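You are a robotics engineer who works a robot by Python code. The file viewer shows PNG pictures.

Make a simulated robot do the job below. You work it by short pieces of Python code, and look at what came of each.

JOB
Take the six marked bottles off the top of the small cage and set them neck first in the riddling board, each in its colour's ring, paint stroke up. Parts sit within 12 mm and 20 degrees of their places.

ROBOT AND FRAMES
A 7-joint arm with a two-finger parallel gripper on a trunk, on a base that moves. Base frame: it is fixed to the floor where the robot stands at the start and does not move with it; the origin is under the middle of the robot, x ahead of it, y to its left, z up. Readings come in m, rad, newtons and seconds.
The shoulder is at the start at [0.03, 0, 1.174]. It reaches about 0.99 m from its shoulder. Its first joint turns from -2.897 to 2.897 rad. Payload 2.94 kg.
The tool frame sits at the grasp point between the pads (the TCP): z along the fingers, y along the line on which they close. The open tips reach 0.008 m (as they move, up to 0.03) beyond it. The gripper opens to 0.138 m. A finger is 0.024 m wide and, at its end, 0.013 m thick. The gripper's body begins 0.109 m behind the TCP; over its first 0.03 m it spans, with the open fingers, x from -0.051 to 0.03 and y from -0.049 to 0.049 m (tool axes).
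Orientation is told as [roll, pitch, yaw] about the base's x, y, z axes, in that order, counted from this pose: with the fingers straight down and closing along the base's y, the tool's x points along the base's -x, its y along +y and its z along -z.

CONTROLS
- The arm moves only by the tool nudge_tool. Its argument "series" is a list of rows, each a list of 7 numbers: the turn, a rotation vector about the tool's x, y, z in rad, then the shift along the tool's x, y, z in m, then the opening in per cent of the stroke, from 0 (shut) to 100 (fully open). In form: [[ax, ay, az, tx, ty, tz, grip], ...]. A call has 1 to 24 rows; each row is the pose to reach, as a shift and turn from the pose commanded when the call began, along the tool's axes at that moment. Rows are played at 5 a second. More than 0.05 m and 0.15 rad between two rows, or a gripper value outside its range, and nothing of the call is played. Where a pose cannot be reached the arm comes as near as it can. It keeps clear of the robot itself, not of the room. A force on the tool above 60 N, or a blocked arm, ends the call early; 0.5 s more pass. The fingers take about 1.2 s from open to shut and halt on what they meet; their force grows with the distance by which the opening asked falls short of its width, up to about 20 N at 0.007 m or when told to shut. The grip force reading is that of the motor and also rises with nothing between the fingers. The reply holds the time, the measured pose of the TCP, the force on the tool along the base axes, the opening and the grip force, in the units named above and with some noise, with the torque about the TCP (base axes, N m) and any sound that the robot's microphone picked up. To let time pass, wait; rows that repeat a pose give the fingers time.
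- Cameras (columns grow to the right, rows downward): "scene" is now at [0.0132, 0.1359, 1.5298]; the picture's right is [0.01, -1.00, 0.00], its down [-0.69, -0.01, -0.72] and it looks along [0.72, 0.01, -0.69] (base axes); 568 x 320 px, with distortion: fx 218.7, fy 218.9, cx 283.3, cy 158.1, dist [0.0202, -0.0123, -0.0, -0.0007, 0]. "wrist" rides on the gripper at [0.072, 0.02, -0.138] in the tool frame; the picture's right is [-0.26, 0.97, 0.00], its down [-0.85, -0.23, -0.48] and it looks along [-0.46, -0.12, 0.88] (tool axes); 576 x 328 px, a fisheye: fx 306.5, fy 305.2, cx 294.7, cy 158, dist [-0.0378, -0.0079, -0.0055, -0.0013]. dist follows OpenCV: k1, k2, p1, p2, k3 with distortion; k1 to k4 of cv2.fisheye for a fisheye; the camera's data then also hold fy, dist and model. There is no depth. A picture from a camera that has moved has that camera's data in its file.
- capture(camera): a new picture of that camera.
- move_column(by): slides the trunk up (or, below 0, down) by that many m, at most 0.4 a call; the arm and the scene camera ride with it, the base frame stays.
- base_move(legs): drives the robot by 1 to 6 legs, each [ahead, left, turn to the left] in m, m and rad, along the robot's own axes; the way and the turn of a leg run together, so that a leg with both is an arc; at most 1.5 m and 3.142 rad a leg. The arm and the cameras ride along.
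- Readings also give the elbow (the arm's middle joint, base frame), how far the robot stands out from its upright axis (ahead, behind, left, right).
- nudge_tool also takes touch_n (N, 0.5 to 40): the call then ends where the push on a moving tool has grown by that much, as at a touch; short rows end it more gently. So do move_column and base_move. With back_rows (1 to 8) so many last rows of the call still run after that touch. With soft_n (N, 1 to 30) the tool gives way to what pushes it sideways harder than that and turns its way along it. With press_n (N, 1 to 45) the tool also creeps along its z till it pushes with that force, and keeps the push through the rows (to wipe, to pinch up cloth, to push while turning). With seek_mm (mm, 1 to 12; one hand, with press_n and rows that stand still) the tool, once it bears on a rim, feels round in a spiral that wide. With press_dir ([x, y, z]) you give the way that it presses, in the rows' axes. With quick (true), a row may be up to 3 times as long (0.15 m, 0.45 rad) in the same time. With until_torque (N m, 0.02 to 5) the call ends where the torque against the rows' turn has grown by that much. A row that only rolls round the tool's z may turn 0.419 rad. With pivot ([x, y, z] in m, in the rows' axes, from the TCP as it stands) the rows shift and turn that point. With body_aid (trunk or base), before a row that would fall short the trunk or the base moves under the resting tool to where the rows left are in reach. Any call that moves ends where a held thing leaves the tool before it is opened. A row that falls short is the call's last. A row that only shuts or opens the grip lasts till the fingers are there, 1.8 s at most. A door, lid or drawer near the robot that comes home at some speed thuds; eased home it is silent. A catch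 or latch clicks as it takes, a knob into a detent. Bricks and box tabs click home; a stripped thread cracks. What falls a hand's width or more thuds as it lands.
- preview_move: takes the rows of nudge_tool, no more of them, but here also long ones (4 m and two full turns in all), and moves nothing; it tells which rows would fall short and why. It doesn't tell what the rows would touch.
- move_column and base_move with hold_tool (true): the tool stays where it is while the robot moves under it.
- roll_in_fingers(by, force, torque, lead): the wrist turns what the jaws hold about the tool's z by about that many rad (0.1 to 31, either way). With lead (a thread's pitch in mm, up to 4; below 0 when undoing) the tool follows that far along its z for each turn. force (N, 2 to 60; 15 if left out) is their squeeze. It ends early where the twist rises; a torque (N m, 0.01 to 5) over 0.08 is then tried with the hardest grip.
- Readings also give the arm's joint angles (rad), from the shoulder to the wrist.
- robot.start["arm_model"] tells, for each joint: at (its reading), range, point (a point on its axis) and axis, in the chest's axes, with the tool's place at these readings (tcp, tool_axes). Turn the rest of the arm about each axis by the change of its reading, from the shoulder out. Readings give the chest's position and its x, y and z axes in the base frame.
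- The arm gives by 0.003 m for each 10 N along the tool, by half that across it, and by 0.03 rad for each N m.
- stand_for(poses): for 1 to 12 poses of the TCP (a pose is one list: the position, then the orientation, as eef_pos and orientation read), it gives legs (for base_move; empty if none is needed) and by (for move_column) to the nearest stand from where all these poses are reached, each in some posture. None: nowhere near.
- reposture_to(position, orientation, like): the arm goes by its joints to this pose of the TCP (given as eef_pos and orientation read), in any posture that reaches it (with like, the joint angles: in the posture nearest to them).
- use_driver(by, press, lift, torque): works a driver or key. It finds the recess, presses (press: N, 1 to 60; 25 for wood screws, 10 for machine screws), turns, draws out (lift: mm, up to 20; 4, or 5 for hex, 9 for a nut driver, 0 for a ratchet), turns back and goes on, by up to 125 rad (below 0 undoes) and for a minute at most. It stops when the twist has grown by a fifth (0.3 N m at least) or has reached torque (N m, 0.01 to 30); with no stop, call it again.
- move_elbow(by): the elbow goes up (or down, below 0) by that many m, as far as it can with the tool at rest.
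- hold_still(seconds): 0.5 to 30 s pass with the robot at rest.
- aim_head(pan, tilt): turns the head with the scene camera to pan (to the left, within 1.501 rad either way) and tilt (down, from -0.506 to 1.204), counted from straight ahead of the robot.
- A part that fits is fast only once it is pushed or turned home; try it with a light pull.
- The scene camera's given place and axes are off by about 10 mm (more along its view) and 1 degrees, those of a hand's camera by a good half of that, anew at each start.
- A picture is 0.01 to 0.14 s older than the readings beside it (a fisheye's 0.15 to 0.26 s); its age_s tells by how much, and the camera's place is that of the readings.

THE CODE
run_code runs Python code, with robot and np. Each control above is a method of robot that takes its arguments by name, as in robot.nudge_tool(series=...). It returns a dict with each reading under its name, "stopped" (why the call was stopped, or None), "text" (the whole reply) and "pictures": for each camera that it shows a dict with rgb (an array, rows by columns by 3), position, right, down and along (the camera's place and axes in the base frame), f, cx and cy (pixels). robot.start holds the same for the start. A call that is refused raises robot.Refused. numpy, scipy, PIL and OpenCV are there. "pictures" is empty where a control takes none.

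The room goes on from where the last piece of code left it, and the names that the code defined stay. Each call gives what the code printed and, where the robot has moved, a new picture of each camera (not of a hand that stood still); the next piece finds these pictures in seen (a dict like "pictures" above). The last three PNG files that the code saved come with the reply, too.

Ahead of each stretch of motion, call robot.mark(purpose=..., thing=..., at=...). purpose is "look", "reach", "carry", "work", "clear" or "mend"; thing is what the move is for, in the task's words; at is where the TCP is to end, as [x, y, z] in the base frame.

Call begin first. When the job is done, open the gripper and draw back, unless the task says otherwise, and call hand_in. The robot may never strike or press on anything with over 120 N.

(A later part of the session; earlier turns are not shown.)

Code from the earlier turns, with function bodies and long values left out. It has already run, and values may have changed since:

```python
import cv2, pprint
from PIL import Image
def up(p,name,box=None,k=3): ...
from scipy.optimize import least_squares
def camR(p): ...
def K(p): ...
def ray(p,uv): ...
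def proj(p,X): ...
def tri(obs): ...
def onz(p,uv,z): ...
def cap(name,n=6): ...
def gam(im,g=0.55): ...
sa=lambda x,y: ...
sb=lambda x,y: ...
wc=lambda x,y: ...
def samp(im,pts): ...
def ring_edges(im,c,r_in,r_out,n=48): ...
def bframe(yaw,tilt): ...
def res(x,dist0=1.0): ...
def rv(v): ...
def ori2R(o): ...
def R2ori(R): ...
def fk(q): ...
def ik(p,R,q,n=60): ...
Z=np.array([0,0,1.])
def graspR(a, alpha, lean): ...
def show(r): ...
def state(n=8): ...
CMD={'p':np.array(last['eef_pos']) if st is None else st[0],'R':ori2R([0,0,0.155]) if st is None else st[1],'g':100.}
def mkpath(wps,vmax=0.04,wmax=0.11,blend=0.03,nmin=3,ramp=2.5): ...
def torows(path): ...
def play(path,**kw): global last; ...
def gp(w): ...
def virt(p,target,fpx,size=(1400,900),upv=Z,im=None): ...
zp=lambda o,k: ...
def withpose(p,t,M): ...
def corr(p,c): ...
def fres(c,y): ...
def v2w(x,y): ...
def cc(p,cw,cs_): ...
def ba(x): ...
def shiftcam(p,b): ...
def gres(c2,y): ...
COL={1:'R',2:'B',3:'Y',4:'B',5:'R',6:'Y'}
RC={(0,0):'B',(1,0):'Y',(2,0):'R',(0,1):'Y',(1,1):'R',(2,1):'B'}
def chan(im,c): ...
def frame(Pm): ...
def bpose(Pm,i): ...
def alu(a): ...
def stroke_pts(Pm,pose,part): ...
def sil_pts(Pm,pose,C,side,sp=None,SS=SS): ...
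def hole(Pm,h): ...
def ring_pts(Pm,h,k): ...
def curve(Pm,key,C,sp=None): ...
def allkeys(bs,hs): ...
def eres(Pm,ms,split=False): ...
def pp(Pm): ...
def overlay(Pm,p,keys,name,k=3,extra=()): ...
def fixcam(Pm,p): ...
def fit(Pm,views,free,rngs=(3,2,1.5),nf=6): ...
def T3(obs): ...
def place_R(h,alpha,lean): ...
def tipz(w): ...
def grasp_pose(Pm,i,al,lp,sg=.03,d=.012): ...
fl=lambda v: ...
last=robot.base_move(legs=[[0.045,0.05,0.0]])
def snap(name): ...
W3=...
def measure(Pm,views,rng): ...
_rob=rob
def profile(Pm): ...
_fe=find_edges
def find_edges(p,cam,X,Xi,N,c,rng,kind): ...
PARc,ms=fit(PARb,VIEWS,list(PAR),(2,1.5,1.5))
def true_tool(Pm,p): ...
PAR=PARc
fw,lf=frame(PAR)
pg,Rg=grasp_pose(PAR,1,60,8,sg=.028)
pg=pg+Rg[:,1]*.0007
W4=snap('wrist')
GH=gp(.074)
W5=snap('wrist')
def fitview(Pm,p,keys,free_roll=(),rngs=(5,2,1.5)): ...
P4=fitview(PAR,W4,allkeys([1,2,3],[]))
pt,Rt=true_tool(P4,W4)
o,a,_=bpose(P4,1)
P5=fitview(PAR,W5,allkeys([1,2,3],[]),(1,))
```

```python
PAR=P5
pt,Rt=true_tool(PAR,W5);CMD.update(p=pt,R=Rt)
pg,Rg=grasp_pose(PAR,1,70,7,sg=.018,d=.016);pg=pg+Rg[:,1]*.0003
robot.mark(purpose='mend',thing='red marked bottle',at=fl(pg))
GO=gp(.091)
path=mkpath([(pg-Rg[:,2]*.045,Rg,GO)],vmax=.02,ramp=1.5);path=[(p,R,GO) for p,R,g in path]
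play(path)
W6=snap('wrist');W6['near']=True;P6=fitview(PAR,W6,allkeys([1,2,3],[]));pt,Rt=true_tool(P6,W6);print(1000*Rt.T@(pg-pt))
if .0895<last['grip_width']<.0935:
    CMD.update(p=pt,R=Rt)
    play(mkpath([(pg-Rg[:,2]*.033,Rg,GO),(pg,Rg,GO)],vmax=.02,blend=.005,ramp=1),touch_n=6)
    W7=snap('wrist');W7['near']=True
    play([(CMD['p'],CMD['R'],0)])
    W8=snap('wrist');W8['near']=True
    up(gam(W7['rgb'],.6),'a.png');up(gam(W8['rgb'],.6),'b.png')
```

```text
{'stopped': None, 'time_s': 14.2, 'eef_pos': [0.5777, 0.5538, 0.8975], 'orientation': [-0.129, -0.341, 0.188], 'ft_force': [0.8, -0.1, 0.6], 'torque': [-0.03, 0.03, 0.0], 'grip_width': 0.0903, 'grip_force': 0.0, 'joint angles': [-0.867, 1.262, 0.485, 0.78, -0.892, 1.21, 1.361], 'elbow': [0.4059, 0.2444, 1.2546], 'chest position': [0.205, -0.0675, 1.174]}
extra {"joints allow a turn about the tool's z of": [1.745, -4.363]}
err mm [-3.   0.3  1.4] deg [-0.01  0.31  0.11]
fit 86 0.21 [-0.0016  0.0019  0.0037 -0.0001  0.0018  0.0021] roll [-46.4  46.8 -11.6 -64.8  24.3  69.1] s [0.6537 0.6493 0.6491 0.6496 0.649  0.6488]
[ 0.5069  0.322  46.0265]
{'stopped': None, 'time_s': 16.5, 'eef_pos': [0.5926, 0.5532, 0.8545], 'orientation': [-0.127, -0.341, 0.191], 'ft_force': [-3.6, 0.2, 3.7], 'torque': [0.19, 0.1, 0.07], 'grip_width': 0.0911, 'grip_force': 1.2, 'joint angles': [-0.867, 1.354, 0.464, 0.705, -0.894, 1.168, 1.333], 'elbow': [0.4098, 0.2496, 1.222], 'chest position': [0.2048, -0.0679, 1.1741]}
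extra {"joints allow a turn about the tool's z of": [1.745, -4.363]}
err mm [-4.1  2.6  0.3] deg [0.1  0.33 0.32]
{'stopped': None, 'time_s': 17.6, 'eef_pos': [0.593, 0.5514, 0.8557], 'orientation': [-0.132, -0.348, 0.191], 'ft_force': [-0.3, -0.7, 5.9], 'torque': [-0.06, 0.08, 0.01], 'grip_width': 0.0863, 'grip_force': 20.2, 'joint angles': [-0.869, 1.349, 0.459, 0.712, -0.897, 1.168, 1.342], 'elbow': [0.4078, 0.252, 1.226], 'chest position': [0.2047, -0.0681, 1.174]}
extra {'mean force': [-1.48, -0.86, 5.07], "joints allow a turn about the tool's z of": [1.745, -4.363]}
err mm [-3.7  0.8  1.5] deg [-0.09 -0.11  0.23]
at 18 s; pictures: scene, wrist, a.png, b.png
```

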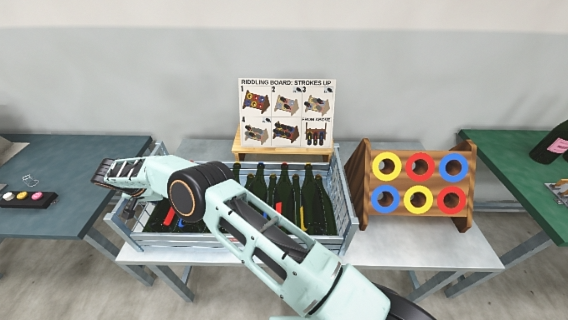

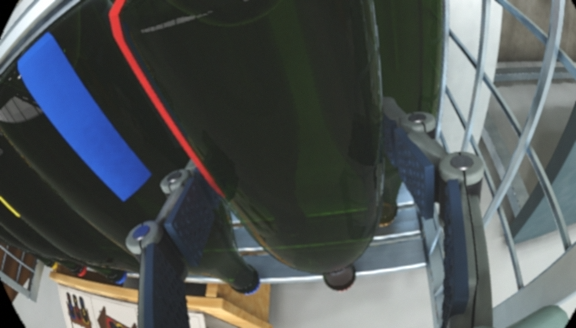

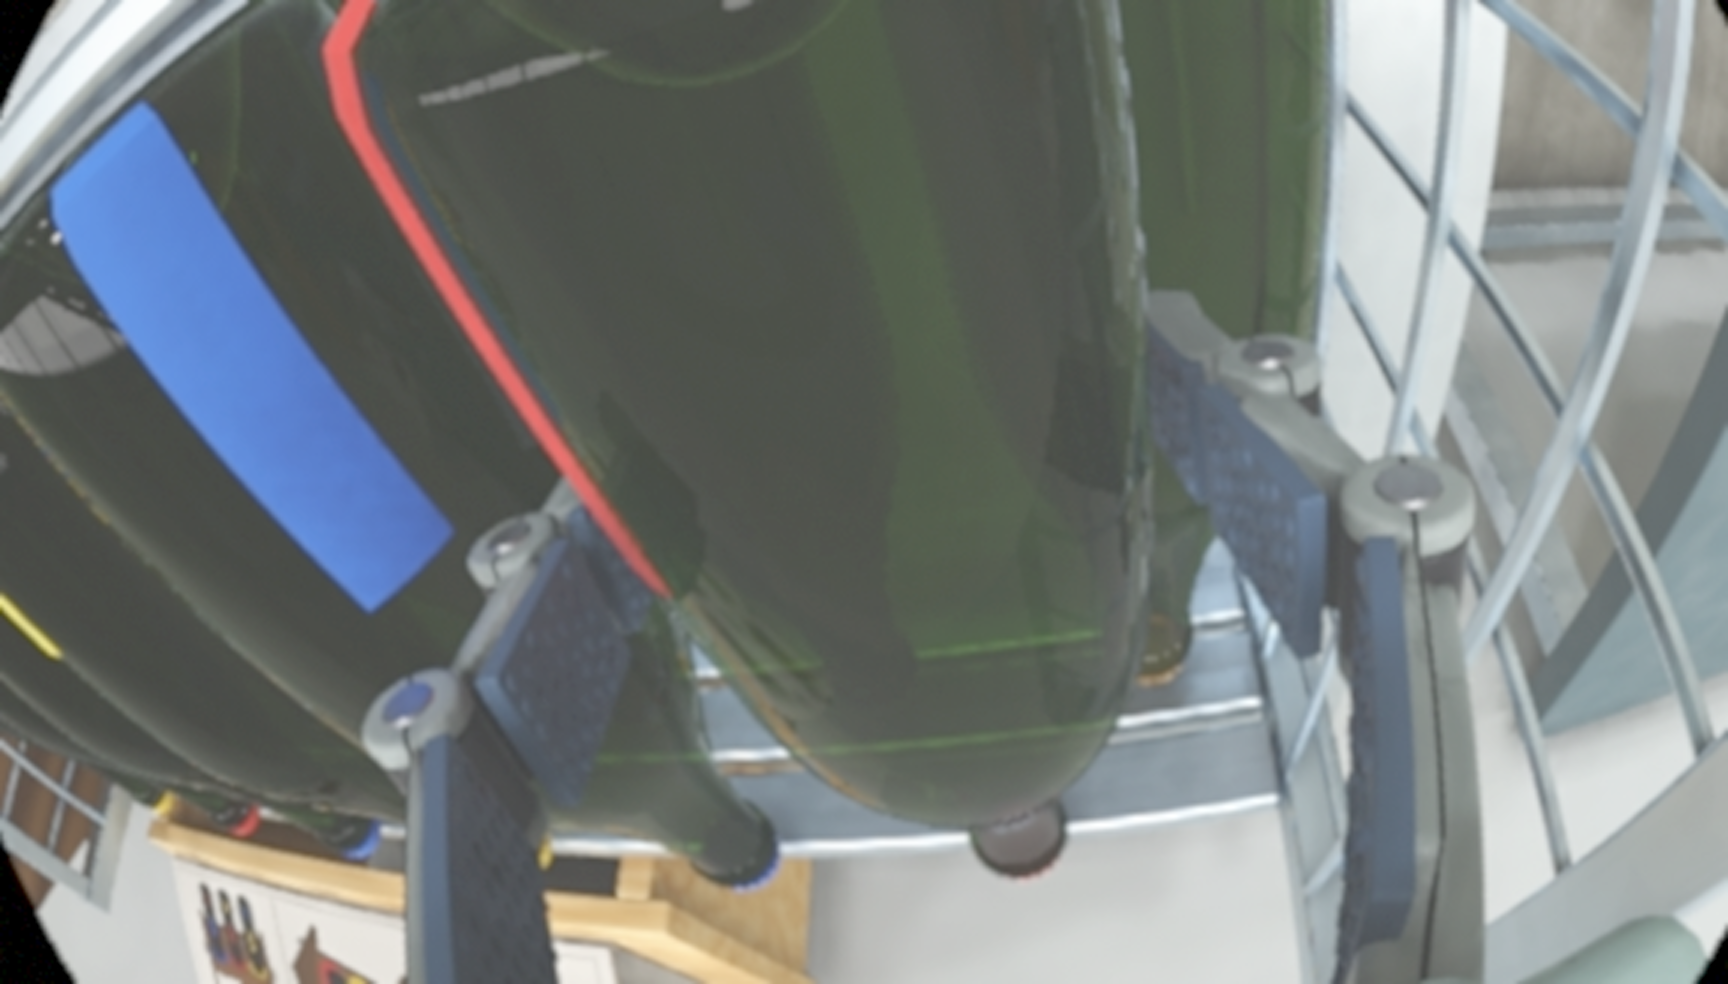

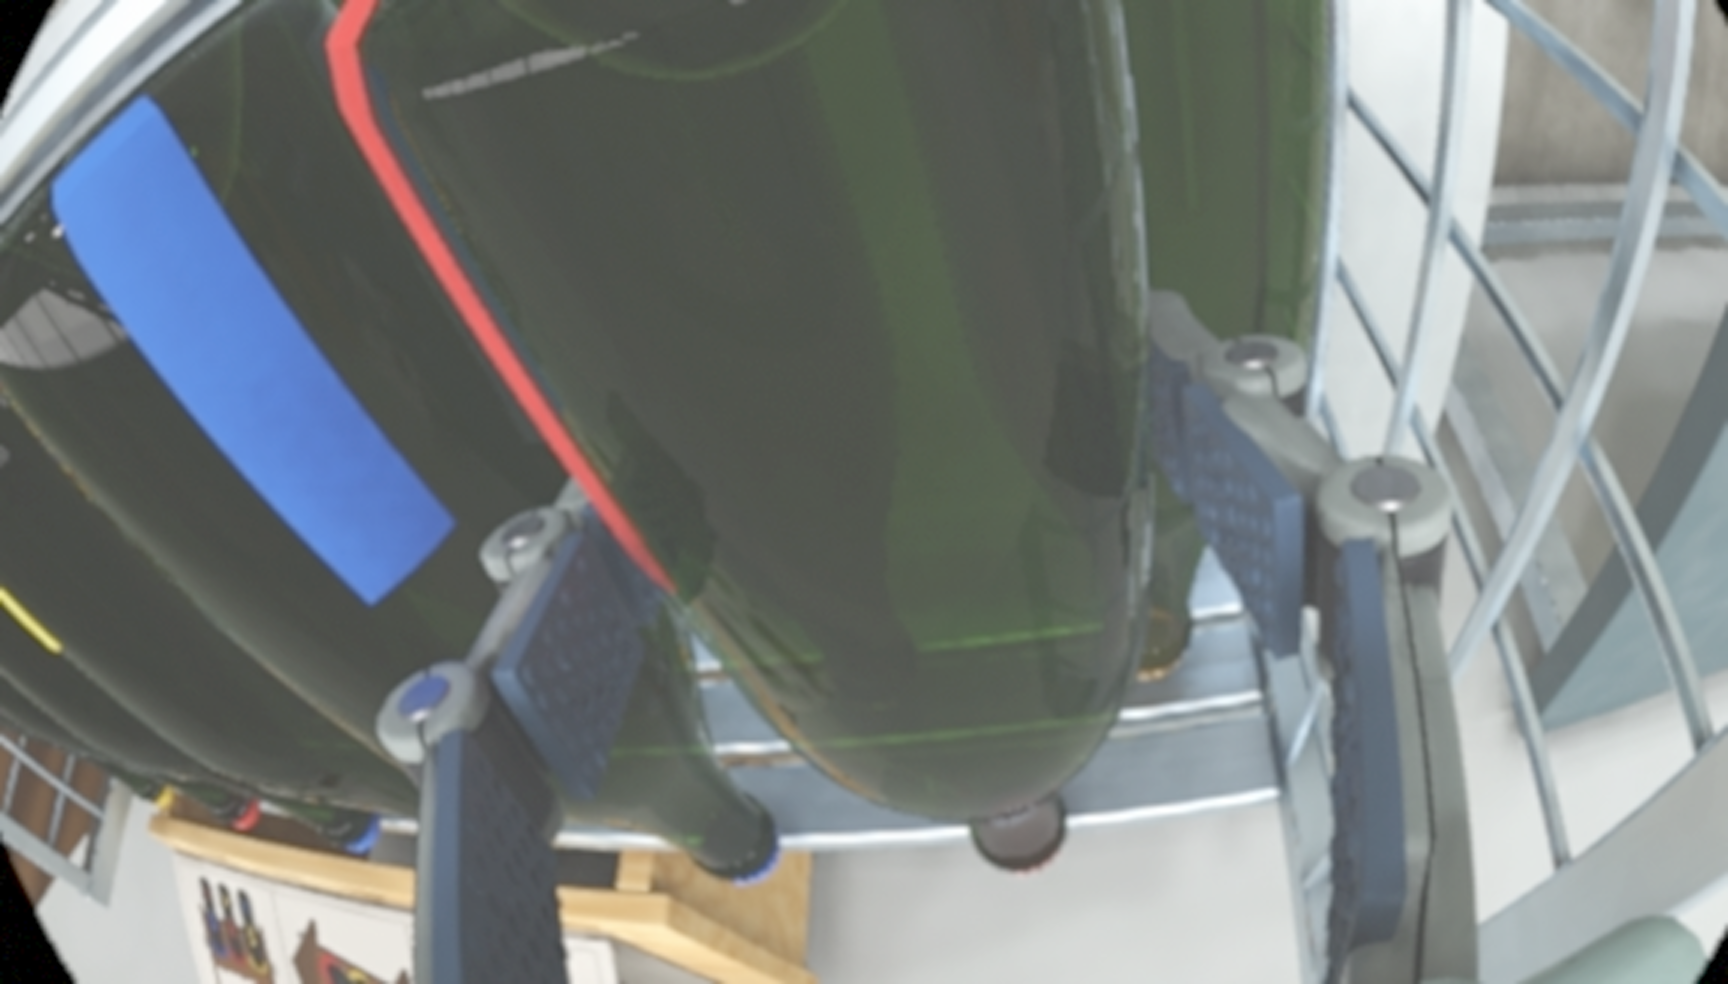

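```python
robot.mark(purpose='mend',thing='red marked bottle',at=fl(CMD['p']+Z*.01))
WL=[]
for dz in(.005,.005):
    play(mkpath([(CMD['p']+Z*dz,CMD['R'],0)],vmax=.0025,ramp=1))
    WL.append(snap('wrist'));WL[-1]['near']=True
    if last['stopped'] or last['grip_width']<.084:break
up(gam(WL[0]['rgb'],.6),'a.png');up(gam(WL[-1]['rgb'],.6),'b.png')
```

```text
{'stopped': None, 'time_s': 18.6, 'eef_pos': [0.593, 0.5514, 0.8557], 'orientation': [-0.132, -0.348, 0.191], 'ft_force': [-0.1, -0.1, -3.7], 'torque': [0.06, -0.03, -0.01], 'grip_width': 0.0863, 'grip_force': 20.2, 'joint angles': [-0.867, 1.344, 0.457, 0.723, -0.895, 1.162, 1.346], 'elbow': [0.4093, 0.2483, 1.2243], 'chest position': [0.2053, -0.0673, 1.1739]}
extra {"joints allow a turn about the tool's z of": [1.745, -4.363]}
err mm [-3.7  0.8 -3.5] deg [-0.09 -0.11  0.23]
{'stopped': None, 'time_s': 19.4, 'eef_pos': [0.5931, 0.5513, 0.8559], 'orientation': [-0.13, -0.345, 0.196], 'ft_force': [-0.5, 2.2, -13.0], 'torque': [0.13, 0.05, 0.06], 'grip_width': 0.0863, 'grip_force': 19.5, 'joint angles': [-0.864, 1.337, 0.457, 0.733, -0.894, 1.161, 1.346], 'elbow': [0.409, 0.248, 1.2278], 'chest position': [0.2055, -0.0663, 1.1738]}
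extra {"joints allow a turn about the tool's z of": [1.745, -4.363]}
err mm [-3.6  0.7 -8.3] deg [-0.02  0.08  0.55]
at 19 s; pictures: scene, wrist, a.png, b.png
```

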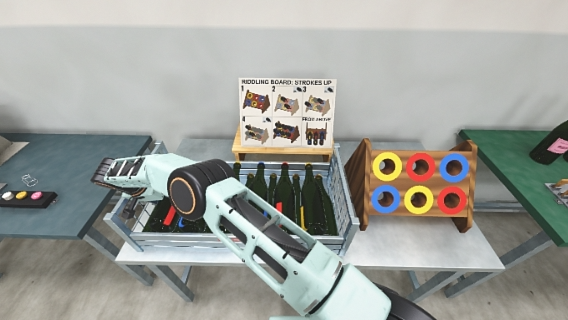

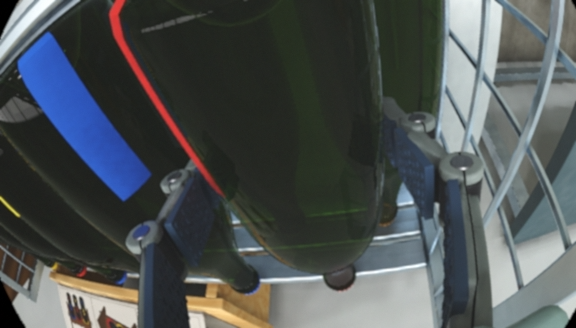

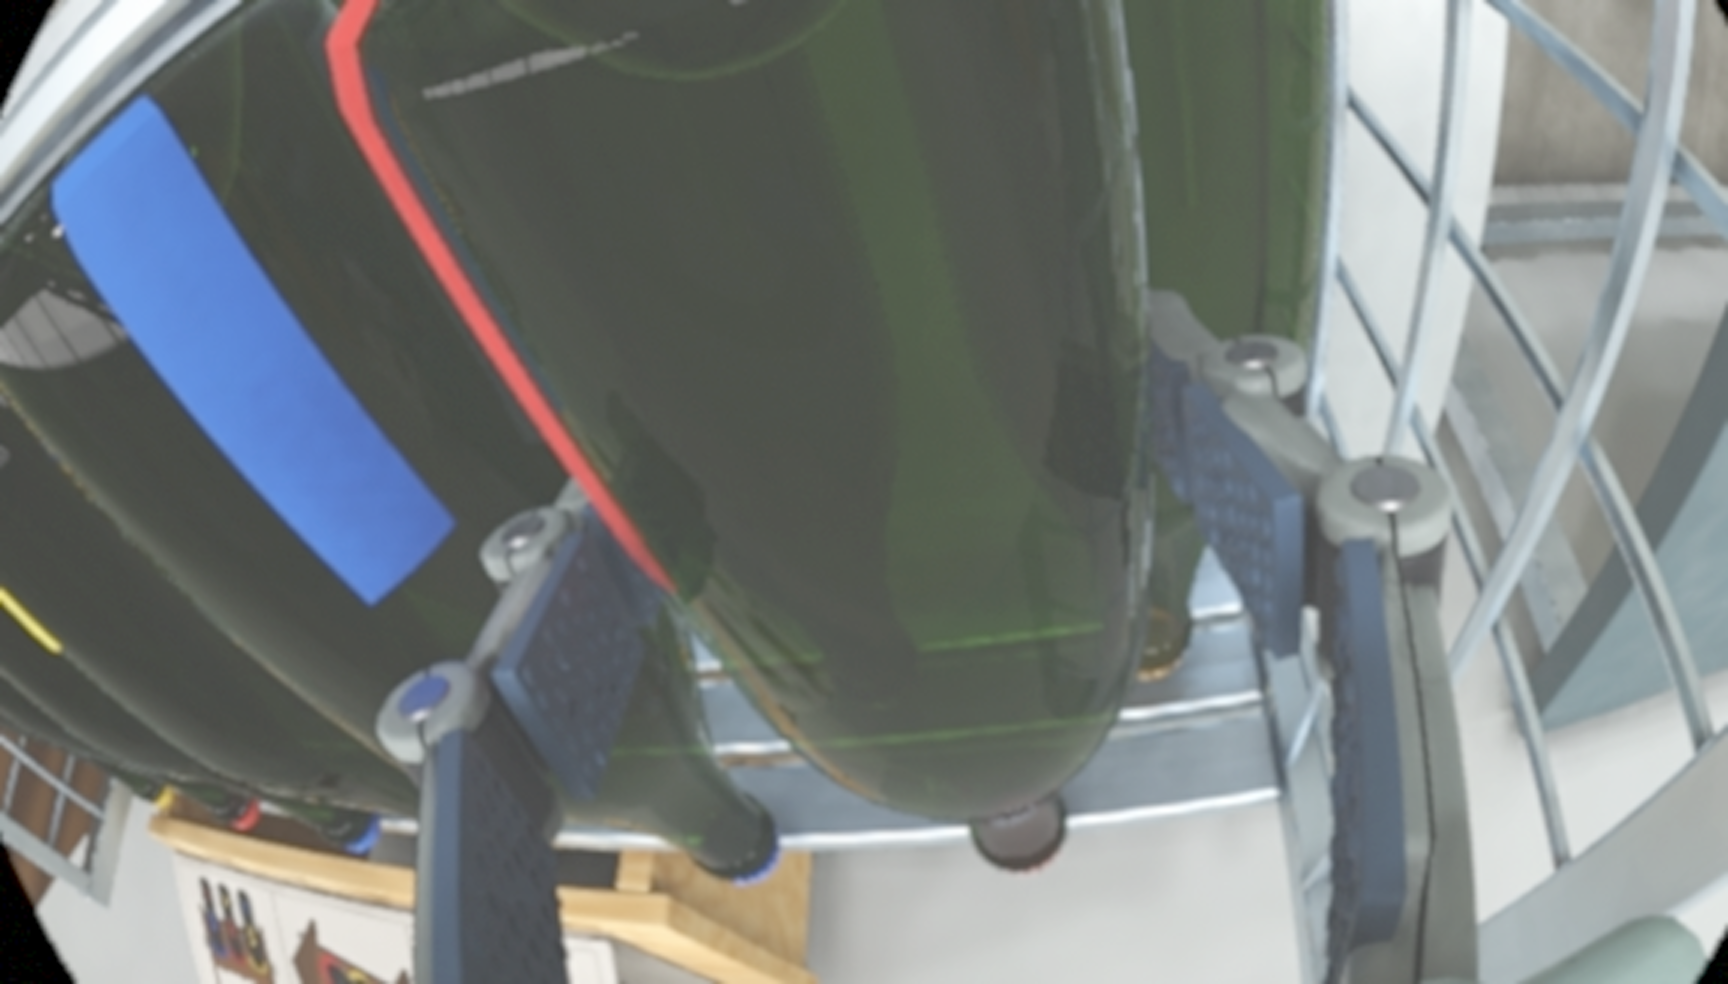

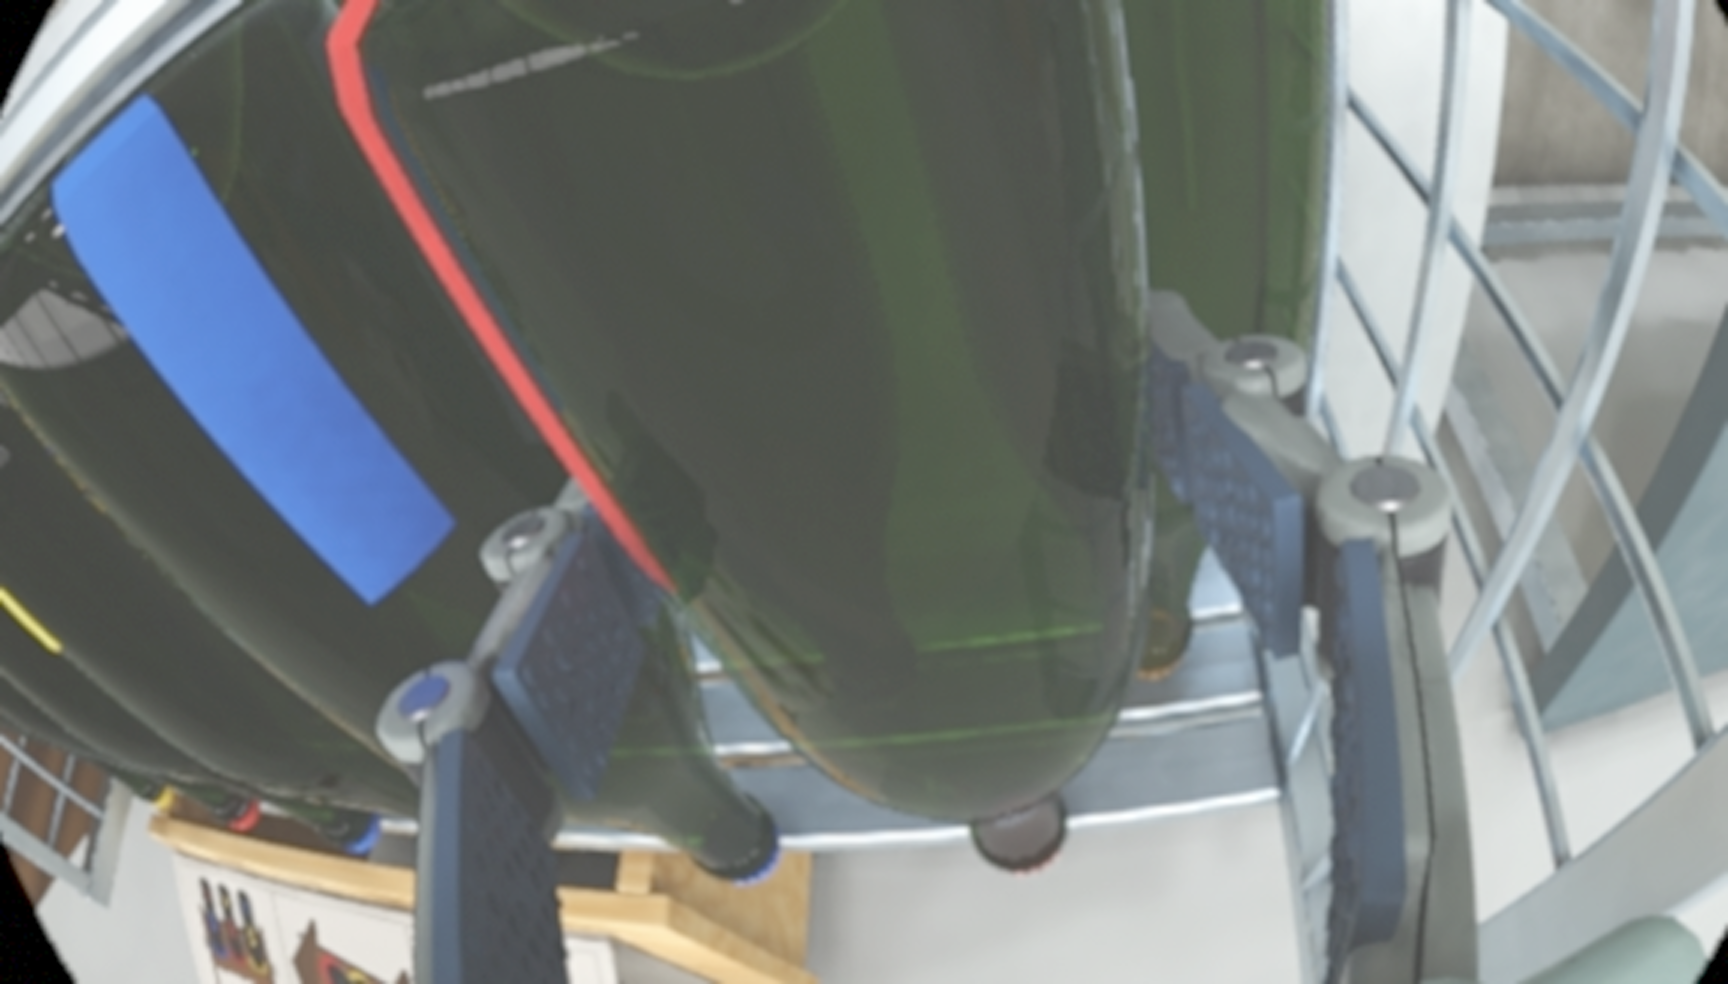

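```python
robot.mark(purpose='carry',thing='red marked bottle',at=fl(CMD['p']+Z*.006))
path=mkpath([(CMD['p']+Z*.006,CMD['R'],0)],vmax=.0025,ramp=1)
play(path+[path[-1]]*2)
W9=snap('wrist');W9['near']=True
up(gam(W9['rgb'],.6),'a.png')
```

```text
{'stopped': None, 'time_s': 21.4, 'eef_pos': [0.595, 0.5523, 0.8696], 'orientation': [-0.136, -0.34, 0.192], 'ft_force': [-0.5, -0.3, -15.8], 'torque': [-0.01, 0.04, -0.02], 'grip_width': 0.0863, 'grip_force': 19.6, 'joint angles': [-0.864, 1.321, 0.461, 0.724, -0.883, 1.187, 1.33], 'elbow': [0.407, 0.2481, 1.2316], 'chest position': [0.2056, -0.0664, 1.1739]}
extra {'mean force': [0.06, -0.11, -15.41], "joints allow a turn about the tool's z of": [1.745, -4.363]}
err mm [-1.7  1.7 -0.6] deg [-0.39  0.3   0.21]
at 21 s; pictures: scene, wrist, a.png
```

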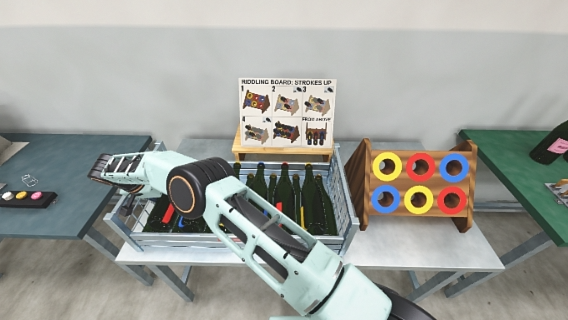

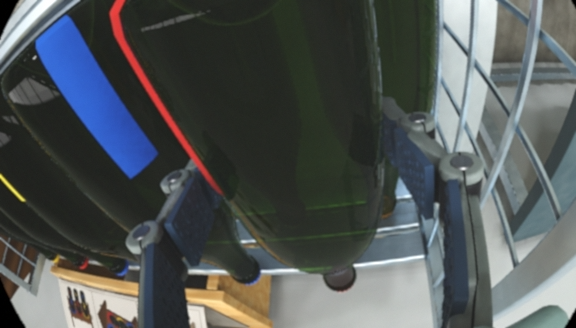

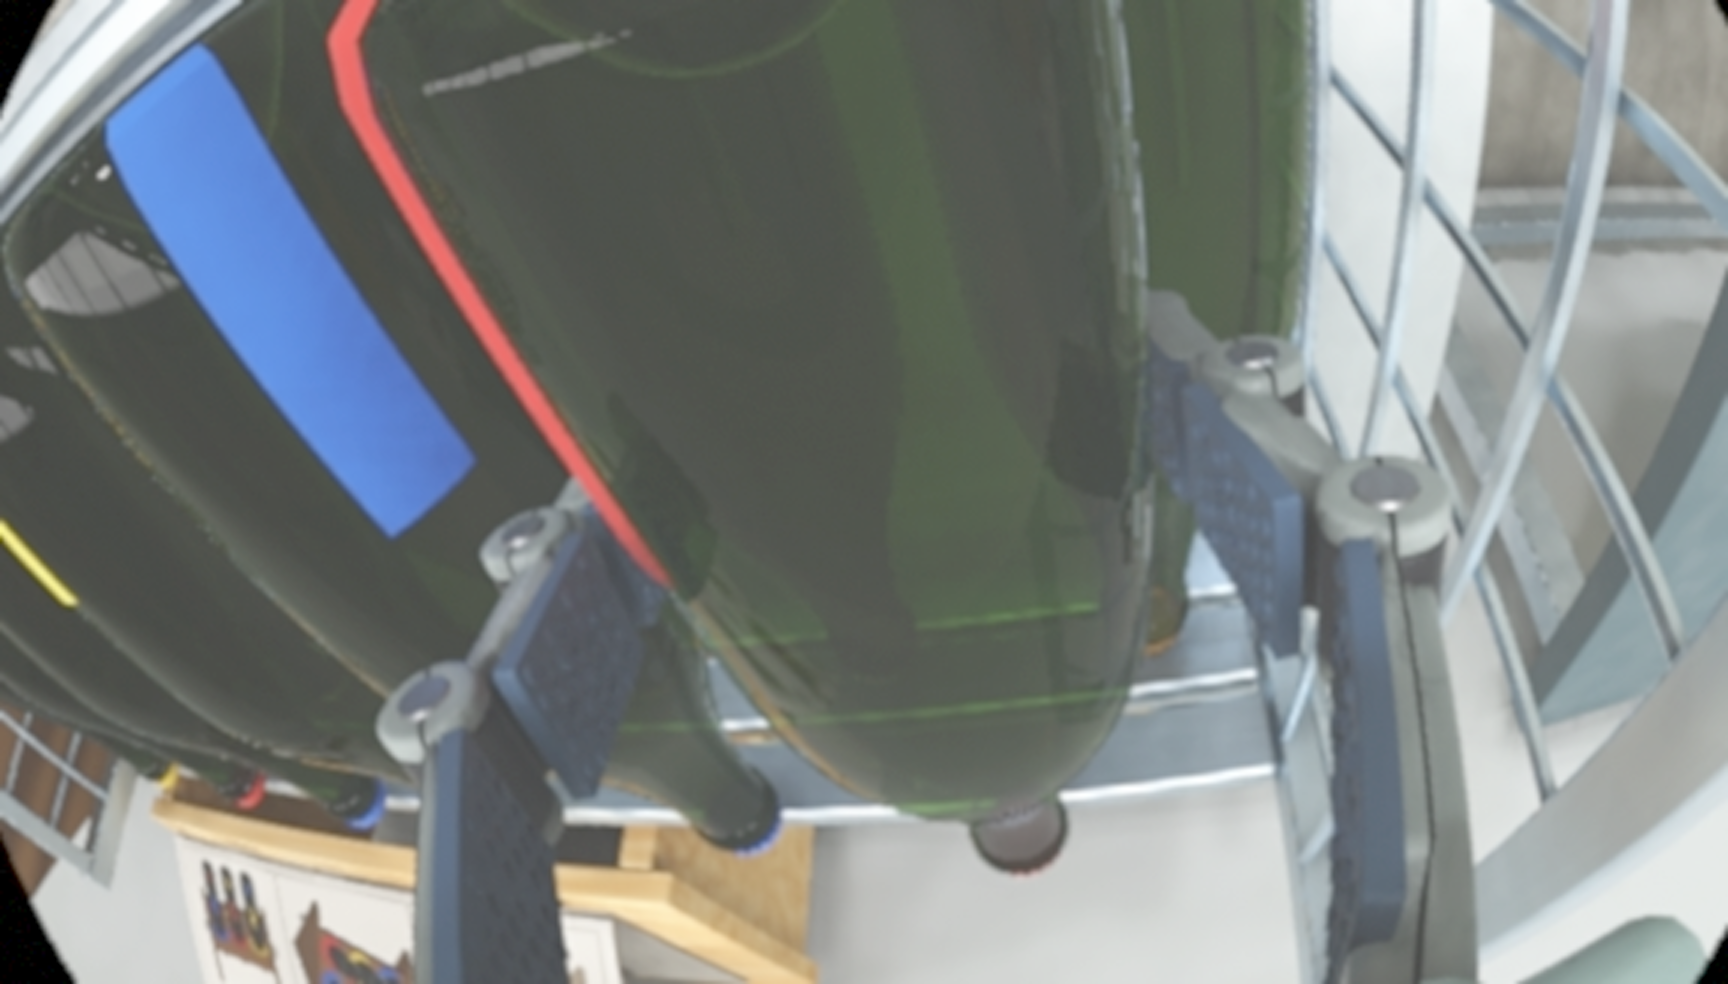

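```python
from scipy.interpolate import BSpline
def bR(a,roll):
    l,u=alu(a);return np.stack([a,l*np.cos(roll)-u*np.sin(roll),u*np.cos(roll)+l*np.sin(roll)],1)
def unbR(B):
    a=B[:,0];l,u=alu(a);return a,np.arctan2(B[:,2]@l,B[:,2]@u)
SG=.015
HOLD={}
def sethold(Pm,p,i):
    pt,Rt=true_tool(Pm,p);o,a,ro=bpose(Pm,i);HOLD.update(i=i,c=Rt.T@(o+SG*a-pt),B=Rt.T@bR(a,ro));print('hold',HOLD['c'],HOLD['B'][:,0])
def b2tool(x):
    f_,l_,z_,pi,ro,ya=x;pi,ro,ya=np.radians([pi,ro,ya]);a=(fw*np.cos(ya)+lf*np.sin(ya))*np.cos(pi)-Z*np.sin(pi)
    R=bR(a,ro)@HOLD['B'].T;return fw*f_+lf*l_+Z*z_-R@HOLD['c'],R
def tool2b(p,R):
    c=p+R@HOLD['c'];a,ro=unbR(R@HOLD['B']);return np.array([c@fw,c@lf,c[2],*np.degrees([-np.arcsin(a[2]),ro,np.arctan2(a@lf,a@fw)])])
def bspl(ctrl,n,ramp,wts):
    ctrl=np.array(ctrl,float);k=min(3,len(ctrl)-1);kn=np.r_[[0]*k,np.linspace(0,1,len(ctrl)-k+1),[1]*k]
    X=BSpline(kn,ctrl,k)(np.linspace(0,1,600));L=np.r_[0,np.cumsum(np.linalg.norm(np.diff(X,axis=0)*wts,axis=1))]
    r0,r1=(ramp,ramp) if np.isscalar(ramp) else ramp
    v=np.sin(np.pi/2*np.minimum(1,np.minimum((np.arange(n)+.5)/r0,(n-np.arange(n)-.5)/r1)))**1.3;u=np.cumsum(v)/v.sum()*L[-1]
    return np.stack([np.interp(u,L,X[:,j]) for j in range(X.shape[1])],1)
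def carry(ctrl,n=24,ramp=7,g=0):
    X=bspl([tool2b(CMD['p'],CMD['R'])]+list(ctrl),n,ramp,[1,1,1,.003,.003,.003])
    path=[(*b2tool(x),g) for x in X];Pp=np.array([CMD['p']]*2+[p[0] for p in path]+[path[-1][0]])
    print('max step',np.linalg.norm(np.diff(Pp,axis=0),axis=1).max().round(3),'max acc',(np.linalg.norm(np.diff(Pp,2,axis=0),axis=1).max()*25).round(2))
    return path,X
def check(path):
    t=robot.preview_move(series=torows(path))['text'];print(t);return t.startswith('every')
P8=fitview(PAR,W8,allkeys([1,2,3],[]),(1,));sethold(P8,W8,1)
x0=tool2b(CMD['p'],CMD['R']);print(x0)
path,X=carry([[x0[0]-.005,x0[1],.93,0,x0[4],0],[x0[0]-.02,x0[1]-.03,1.0,0,x0[4],0],[.62,.22,1.03,5,-25,0],[.61,0.0,1.06,13,-10,0]])
print(X[::3])
robot.mark(purpose='carry',thing='red marked bottle',at=fl(path[-1][0]))
if check(path):
    play(path);W10=snap('wrist');up(gam(W10['rgb'],.6),'a.png')
```

```text
fit 61 0.25 [ 0.0018  0.0018  0.0014 -0.0003  0.0021 -0.0013] roll [-46.8  46.8 -11.6 -64.8  24.3  69.1] s [0.6571 0.6493 0.6491 0.6496 0.649  0.6488]
hold [-0.0013 -0.0017  0.0131] [-0.9395 -0.0031  0.3425]
[  0.6742   0.4575   0.8586   0.0065 -46.6575  -0.1775]
max step 0.03 max acc 0.24
[[  0.6741   0.4575   0.8604   0.0063 -46.6574  -0.1729]
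 [  0.6705   0.4549   0.9015   0.0172 -46.5962  -0.0828]
 [  0.6566   0.415    0.9726   0.6138 -43.9991  -0.0017]
 [  0.64     0.3323   1.0065   2.4096 -36.484    0.    ]
 [  0.628    0.244    1.0245   4.824  -28.5434   0.    ]
 [  0.6194   0.1541   1.0385   7.6416 -21.2077   0.    ]
 [  0.6134   0.066    1.051   10.6409 -14.6185   0.    ]
 [  0.6104   0.0089   1.0588  12.6754 -10.6121   0.    ]]
every row is in reach
{'stopped': None, 'time_s': 27.2, 'eef_pos': [0.5973, 0.0972, 1.071], 'orientation': [-0.738, -0.024, 0.384], 'ft_force': [0.1, 0.9, -16.0], 'torque': [0.1, 0.01, 0.01], 'grip_width': 0.0863, 'grip_force': 19.9, 'joint angles': [-0.326, 0.415, 0.44, 1.972, -0.822, 1.349, 0.976], 'elbow': [0.3841, 0.0305, 1.4892], 'chest position': [0.206, -0.0677, 1.1737]}
extra {"joints allow a turn about the tool's z of": [2.094, -4.363]}
err mm [-1.4  2.1  2.5] deg [-0.13  0.2   0.06]
at 27 s; pictures: scene, wrist, a.png
```

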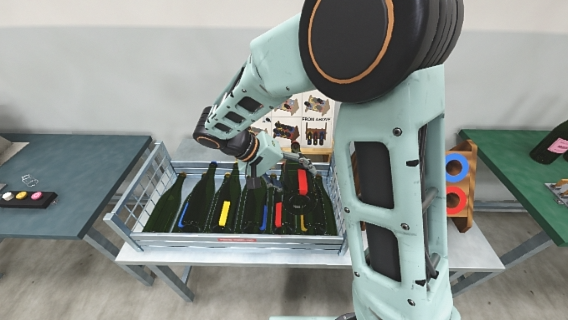

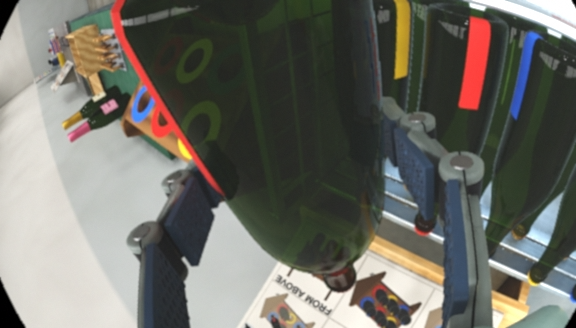

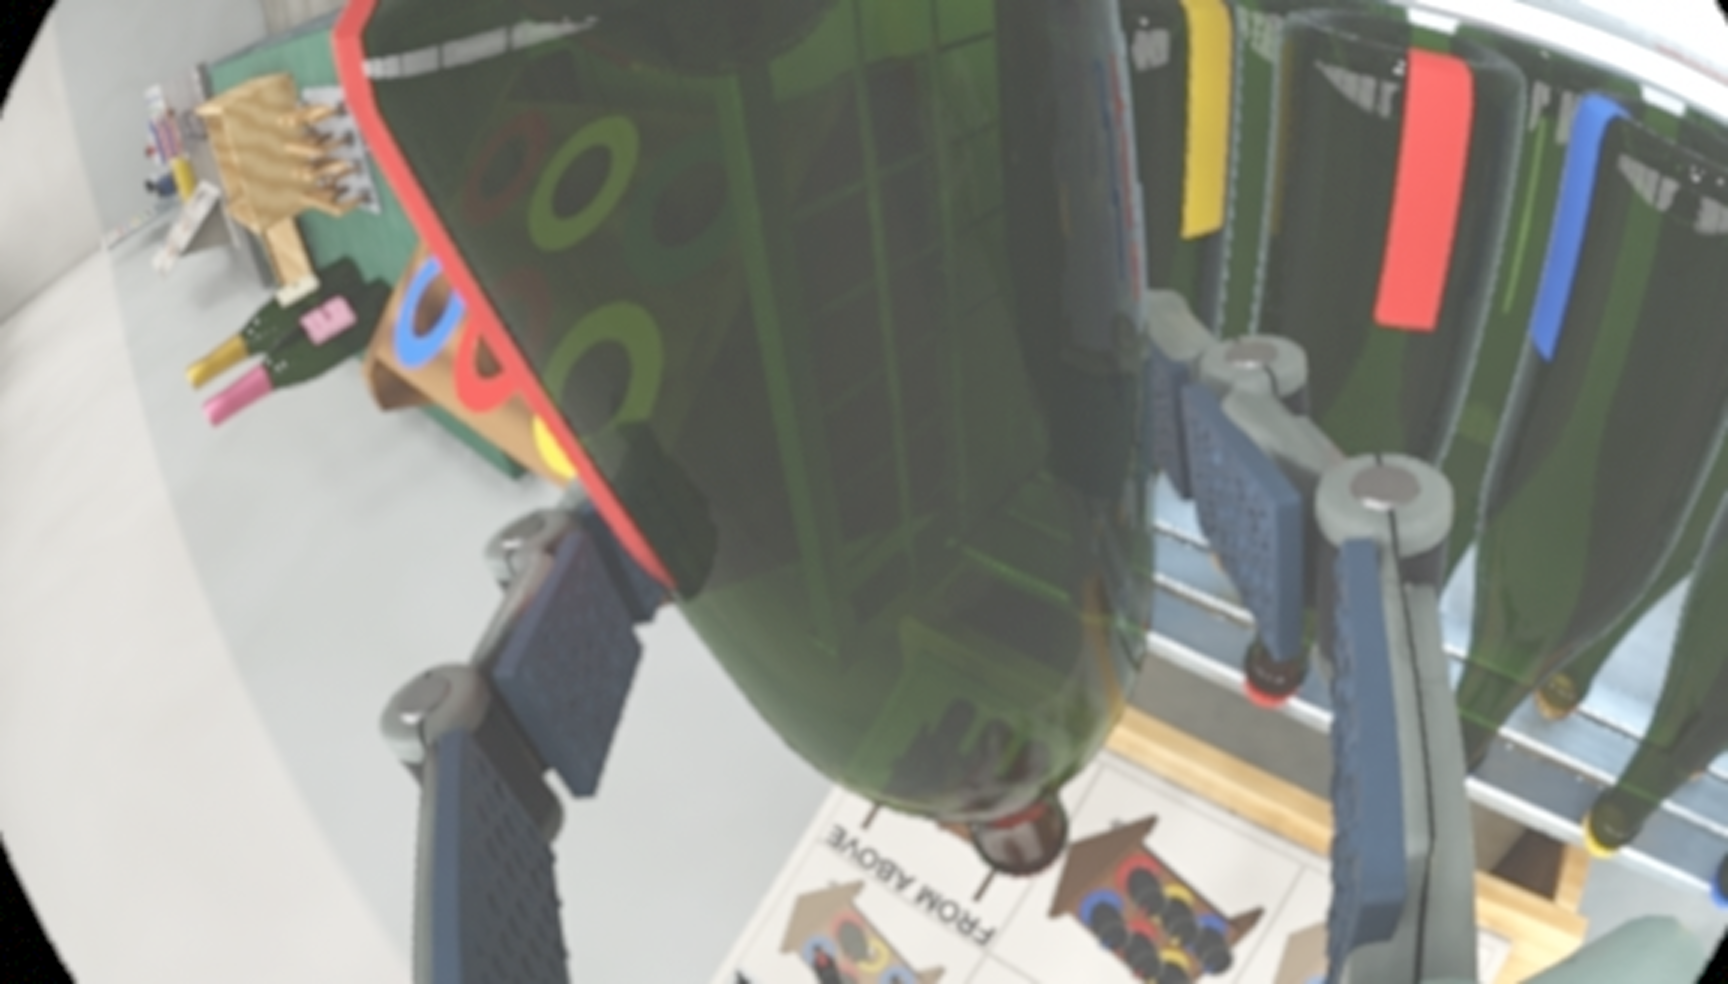

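```python
SS2=np.r_[np.arange(-.06,.05,.005),np.arange(.05,.11,.002)]
LIPS,LIPR=.217,.0172
def lip_pts(pose,C):
    o,a,_=pose;e=C-o;e=e-(e@a)*a;e/=np.linalg.norm(e);e2=np.cross(a,e);A=np.radians(np.linspace(-100,100,15));D=np.cos(A)[:,None]*e+np.sin(A)[:,None]*e2
    return o+LIPS*a+LIPR*D,o+LIPS*a+(LIPR-.001)*D,None
def bcurves(Pm,pose,C,sp,SSx=SS2,lip=True):
    L=[('st',stroke_pts(Pm,pose,k)) for k in range(3)]+[('si',sil_pts(Pm,pose,C,k,sp,SSx)) for k in(-1,1)]
    return L+([('si',lip_pts(pose,C))] if lip else [])
def fitbottle(Pm,views,c,B,col,sig=(.03,.002),rngs=(5,3,2),SSx=SS2,lip=True,name=None):
    # views: (picture,camera); c: balance point; B: bottle frame
    sp=profile(Pm);x=np.zeros(6)
    def pose(x):
        a,ro=unbR(B@rv(x[:3]));return c+B@x[3:]-SG*a,a,ro
    for p,cam in views: p['ch','M']=255-np.clip((p['rgb'].max(2).astype(float)-60)*3,0,255)
    for rng in rngs:
        ms=[[_fe(p,cam,*cv,col if k=='st' else 'M',rng,k) for k,cv in bcurves(Pm,pose(x),cam['position'],sp,SSx,lip)] for p,cam in views]
        def E(x): return np.concatenate([((proj(cam,cv[0])-m)*n).sum(1)[ok] for (p,cam),M in zip(views,ms) for (k,cv),(ok,m,n) in zip(bcurves(Pm,pose(x),cam['position'],sp,SSx,lip),M)])
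        x=least_squares(lambda x:np.r_[_rob(E(x),rng/4)/.5,x[:3]/[.1,sig[0],sig[0]],x[3:]/sig[1]],x,x_scale=.001).x
    e=E(x);print('bottle fit',len(e),np.median(abs(e)).round(2),np.degrees(x[:3]).round(2),(1000*x[3:]).round(1))
    if name:
        p,cam=views[0];im=cv2.resize(gam(p['rgb'],.6),None,fx=3,fy=3,interpolation=cv2.INTER_CUBIC)
        for k,cv in bcurves(Pm,pose(x),cam['position'],sp,SSx,lip):
            for u in proj(cam,cv[0]): cv2.circle(im,tuple(np.clip(np.round(u*3+1),-1e4,1e4).astype(int).tolist()),2,(255,0,255),-1)
        Image.fromarray(im).save(name)
    return c+B@x[3:],B@rv(x[:3])
def fithold(p,name=None):
    pt,Rt=true_tool(PAR,p)
    c,B=fitbottle(PAR,[(p,fixcam(PAR,p))],pt+Rt@HOLD['c'],Rt@HOLD['B'],COL[HOLD['i']],name=name)
    c,B=Rt.T@(c-pt),Rt.T@B;print('in hand',c,B[:,0]);return c,B
c,B=fithold(W10,'a.png')
def hole_b(h,back,roll=0,du=0):
    C,r,u,n=hole(PAR,h);c=C-n*back+u*du;return [c@fw,c@lf,c[2],np.degrees(PAR['board'][1]),roll,np.degrees(PAR['board'][0]-PAR['cage'][0])]
if np.linalg.norm(c-HOLD['c'])<.004: HOLD.update(c=c,B=B)
e=hole_b((2,0),.235);print(e)
path,X=carry([[.60,-.15,1.085,16,-7,0],[.55,-.35,1.09,27,-2,0],hole_b((2,0),.30),e],n=22)
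print(np.c_[X[::2],X[::2,0]+.21*np.cos(np.radians(X[::2,3])),X[::2,2]-.21*np.sin(np.radians(X[::2,3]))])
robot.mark(purpose='carry',thing='red marked bottle',at=fl(path[-1][0]))
if check(path):
    play(path);W11=snap('wrist');S11=snap('scene');overlay(PAR,W11,allkeys([],RC),'b.png');up(gam(S11['rgb'],.7),'c.png')
```

```text
bottle fit 43 0.15 [-0.   -0.52  0.25] [ 1.6 -0.5 -2.4]
in hand [-0.0021 -0.      0.0153] [-0.9425 -0.0078  0.3341]
[np.float64(0.524896421107456), np.float64(-0.5956289248293403), np.float64(0.993776763900559), np.float64(40.078262344168074), 0, np.float64(-0.029258208339085576)]
max step 0.039 max acc 0.31
[[ 0.6108 -0.0023  1.0577 12.4961 -9.9895  0.1584  0.8159  1.0123]
 [ 0.6087 -0.0288  1.0624 13.1623 -9.4487  0.1314  0.8132  1.0146]
 [ 0.6027 -0.0851  1.071  14.8176 -8.2676  0.0818  0.8057  1.0173]
 [ 0.5916 -0.1599  1.0791 17.553  -6.6635  0.0343  0.7918  1.0158]
 [ 0.5759 -0.2374  1.0822 21.0287 -5.0293  0.0068  0.7719  1.0069]
 [ 0.5568 -0.3139  1.0795 24.9604 -3.5505 -0.0041  0.7472  0.9909]
 [ 0.5359 -0.3895  1.0717 29.038  -2.3264 -0.0093  0.7195  0.9698]
 [ 0.5156 -0.4648  1.0593 33.0843 -1.3402 -0.0156  0.6916  0.9447]
 [ 0.5018 -0.5367  1.0401 36.9338 -0.5496 -0.0227  0.6697  0.914 ]
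 [ 0.5068 -0.5859  1.0136 39.5592 -0.0833 -0.0281  0.6687  0.8799]
 [ 0.5231 -0.5956  0.9953 40.0754 -0.0004 -0.0293  0.6838  0.8601]]
every row is in reach
{'stopped': None, 'time_s': 32.5, 'eef_pos': [0.6022, -0.5028, 1.0092], 'orientation': [-0.76, 0.477, 0.453], 'ft_force': [-0.4, -0.6, -15.6], 'torque': [0.1, -0.04, 0.01], 'grip_width': 0.0863, 'grip_force': 19.3, 'joint angles': [0.571, 0.557, -0.173, 2.035, -1.538, 0.627, 0.166], 'elbow': [0.4335, -0.1566, 1.462], 'chest position': [0.2051, -0.0689, 1.1743]}
extra {"joints allow a turn about the tool's z of": [2.793, -3.142]}
err mm [0.  1.6 4.6] deg [-0.01 -0.06 -0.07]
at 33 s; pictures: scene, wrist, a.png, b.png, c.png
```

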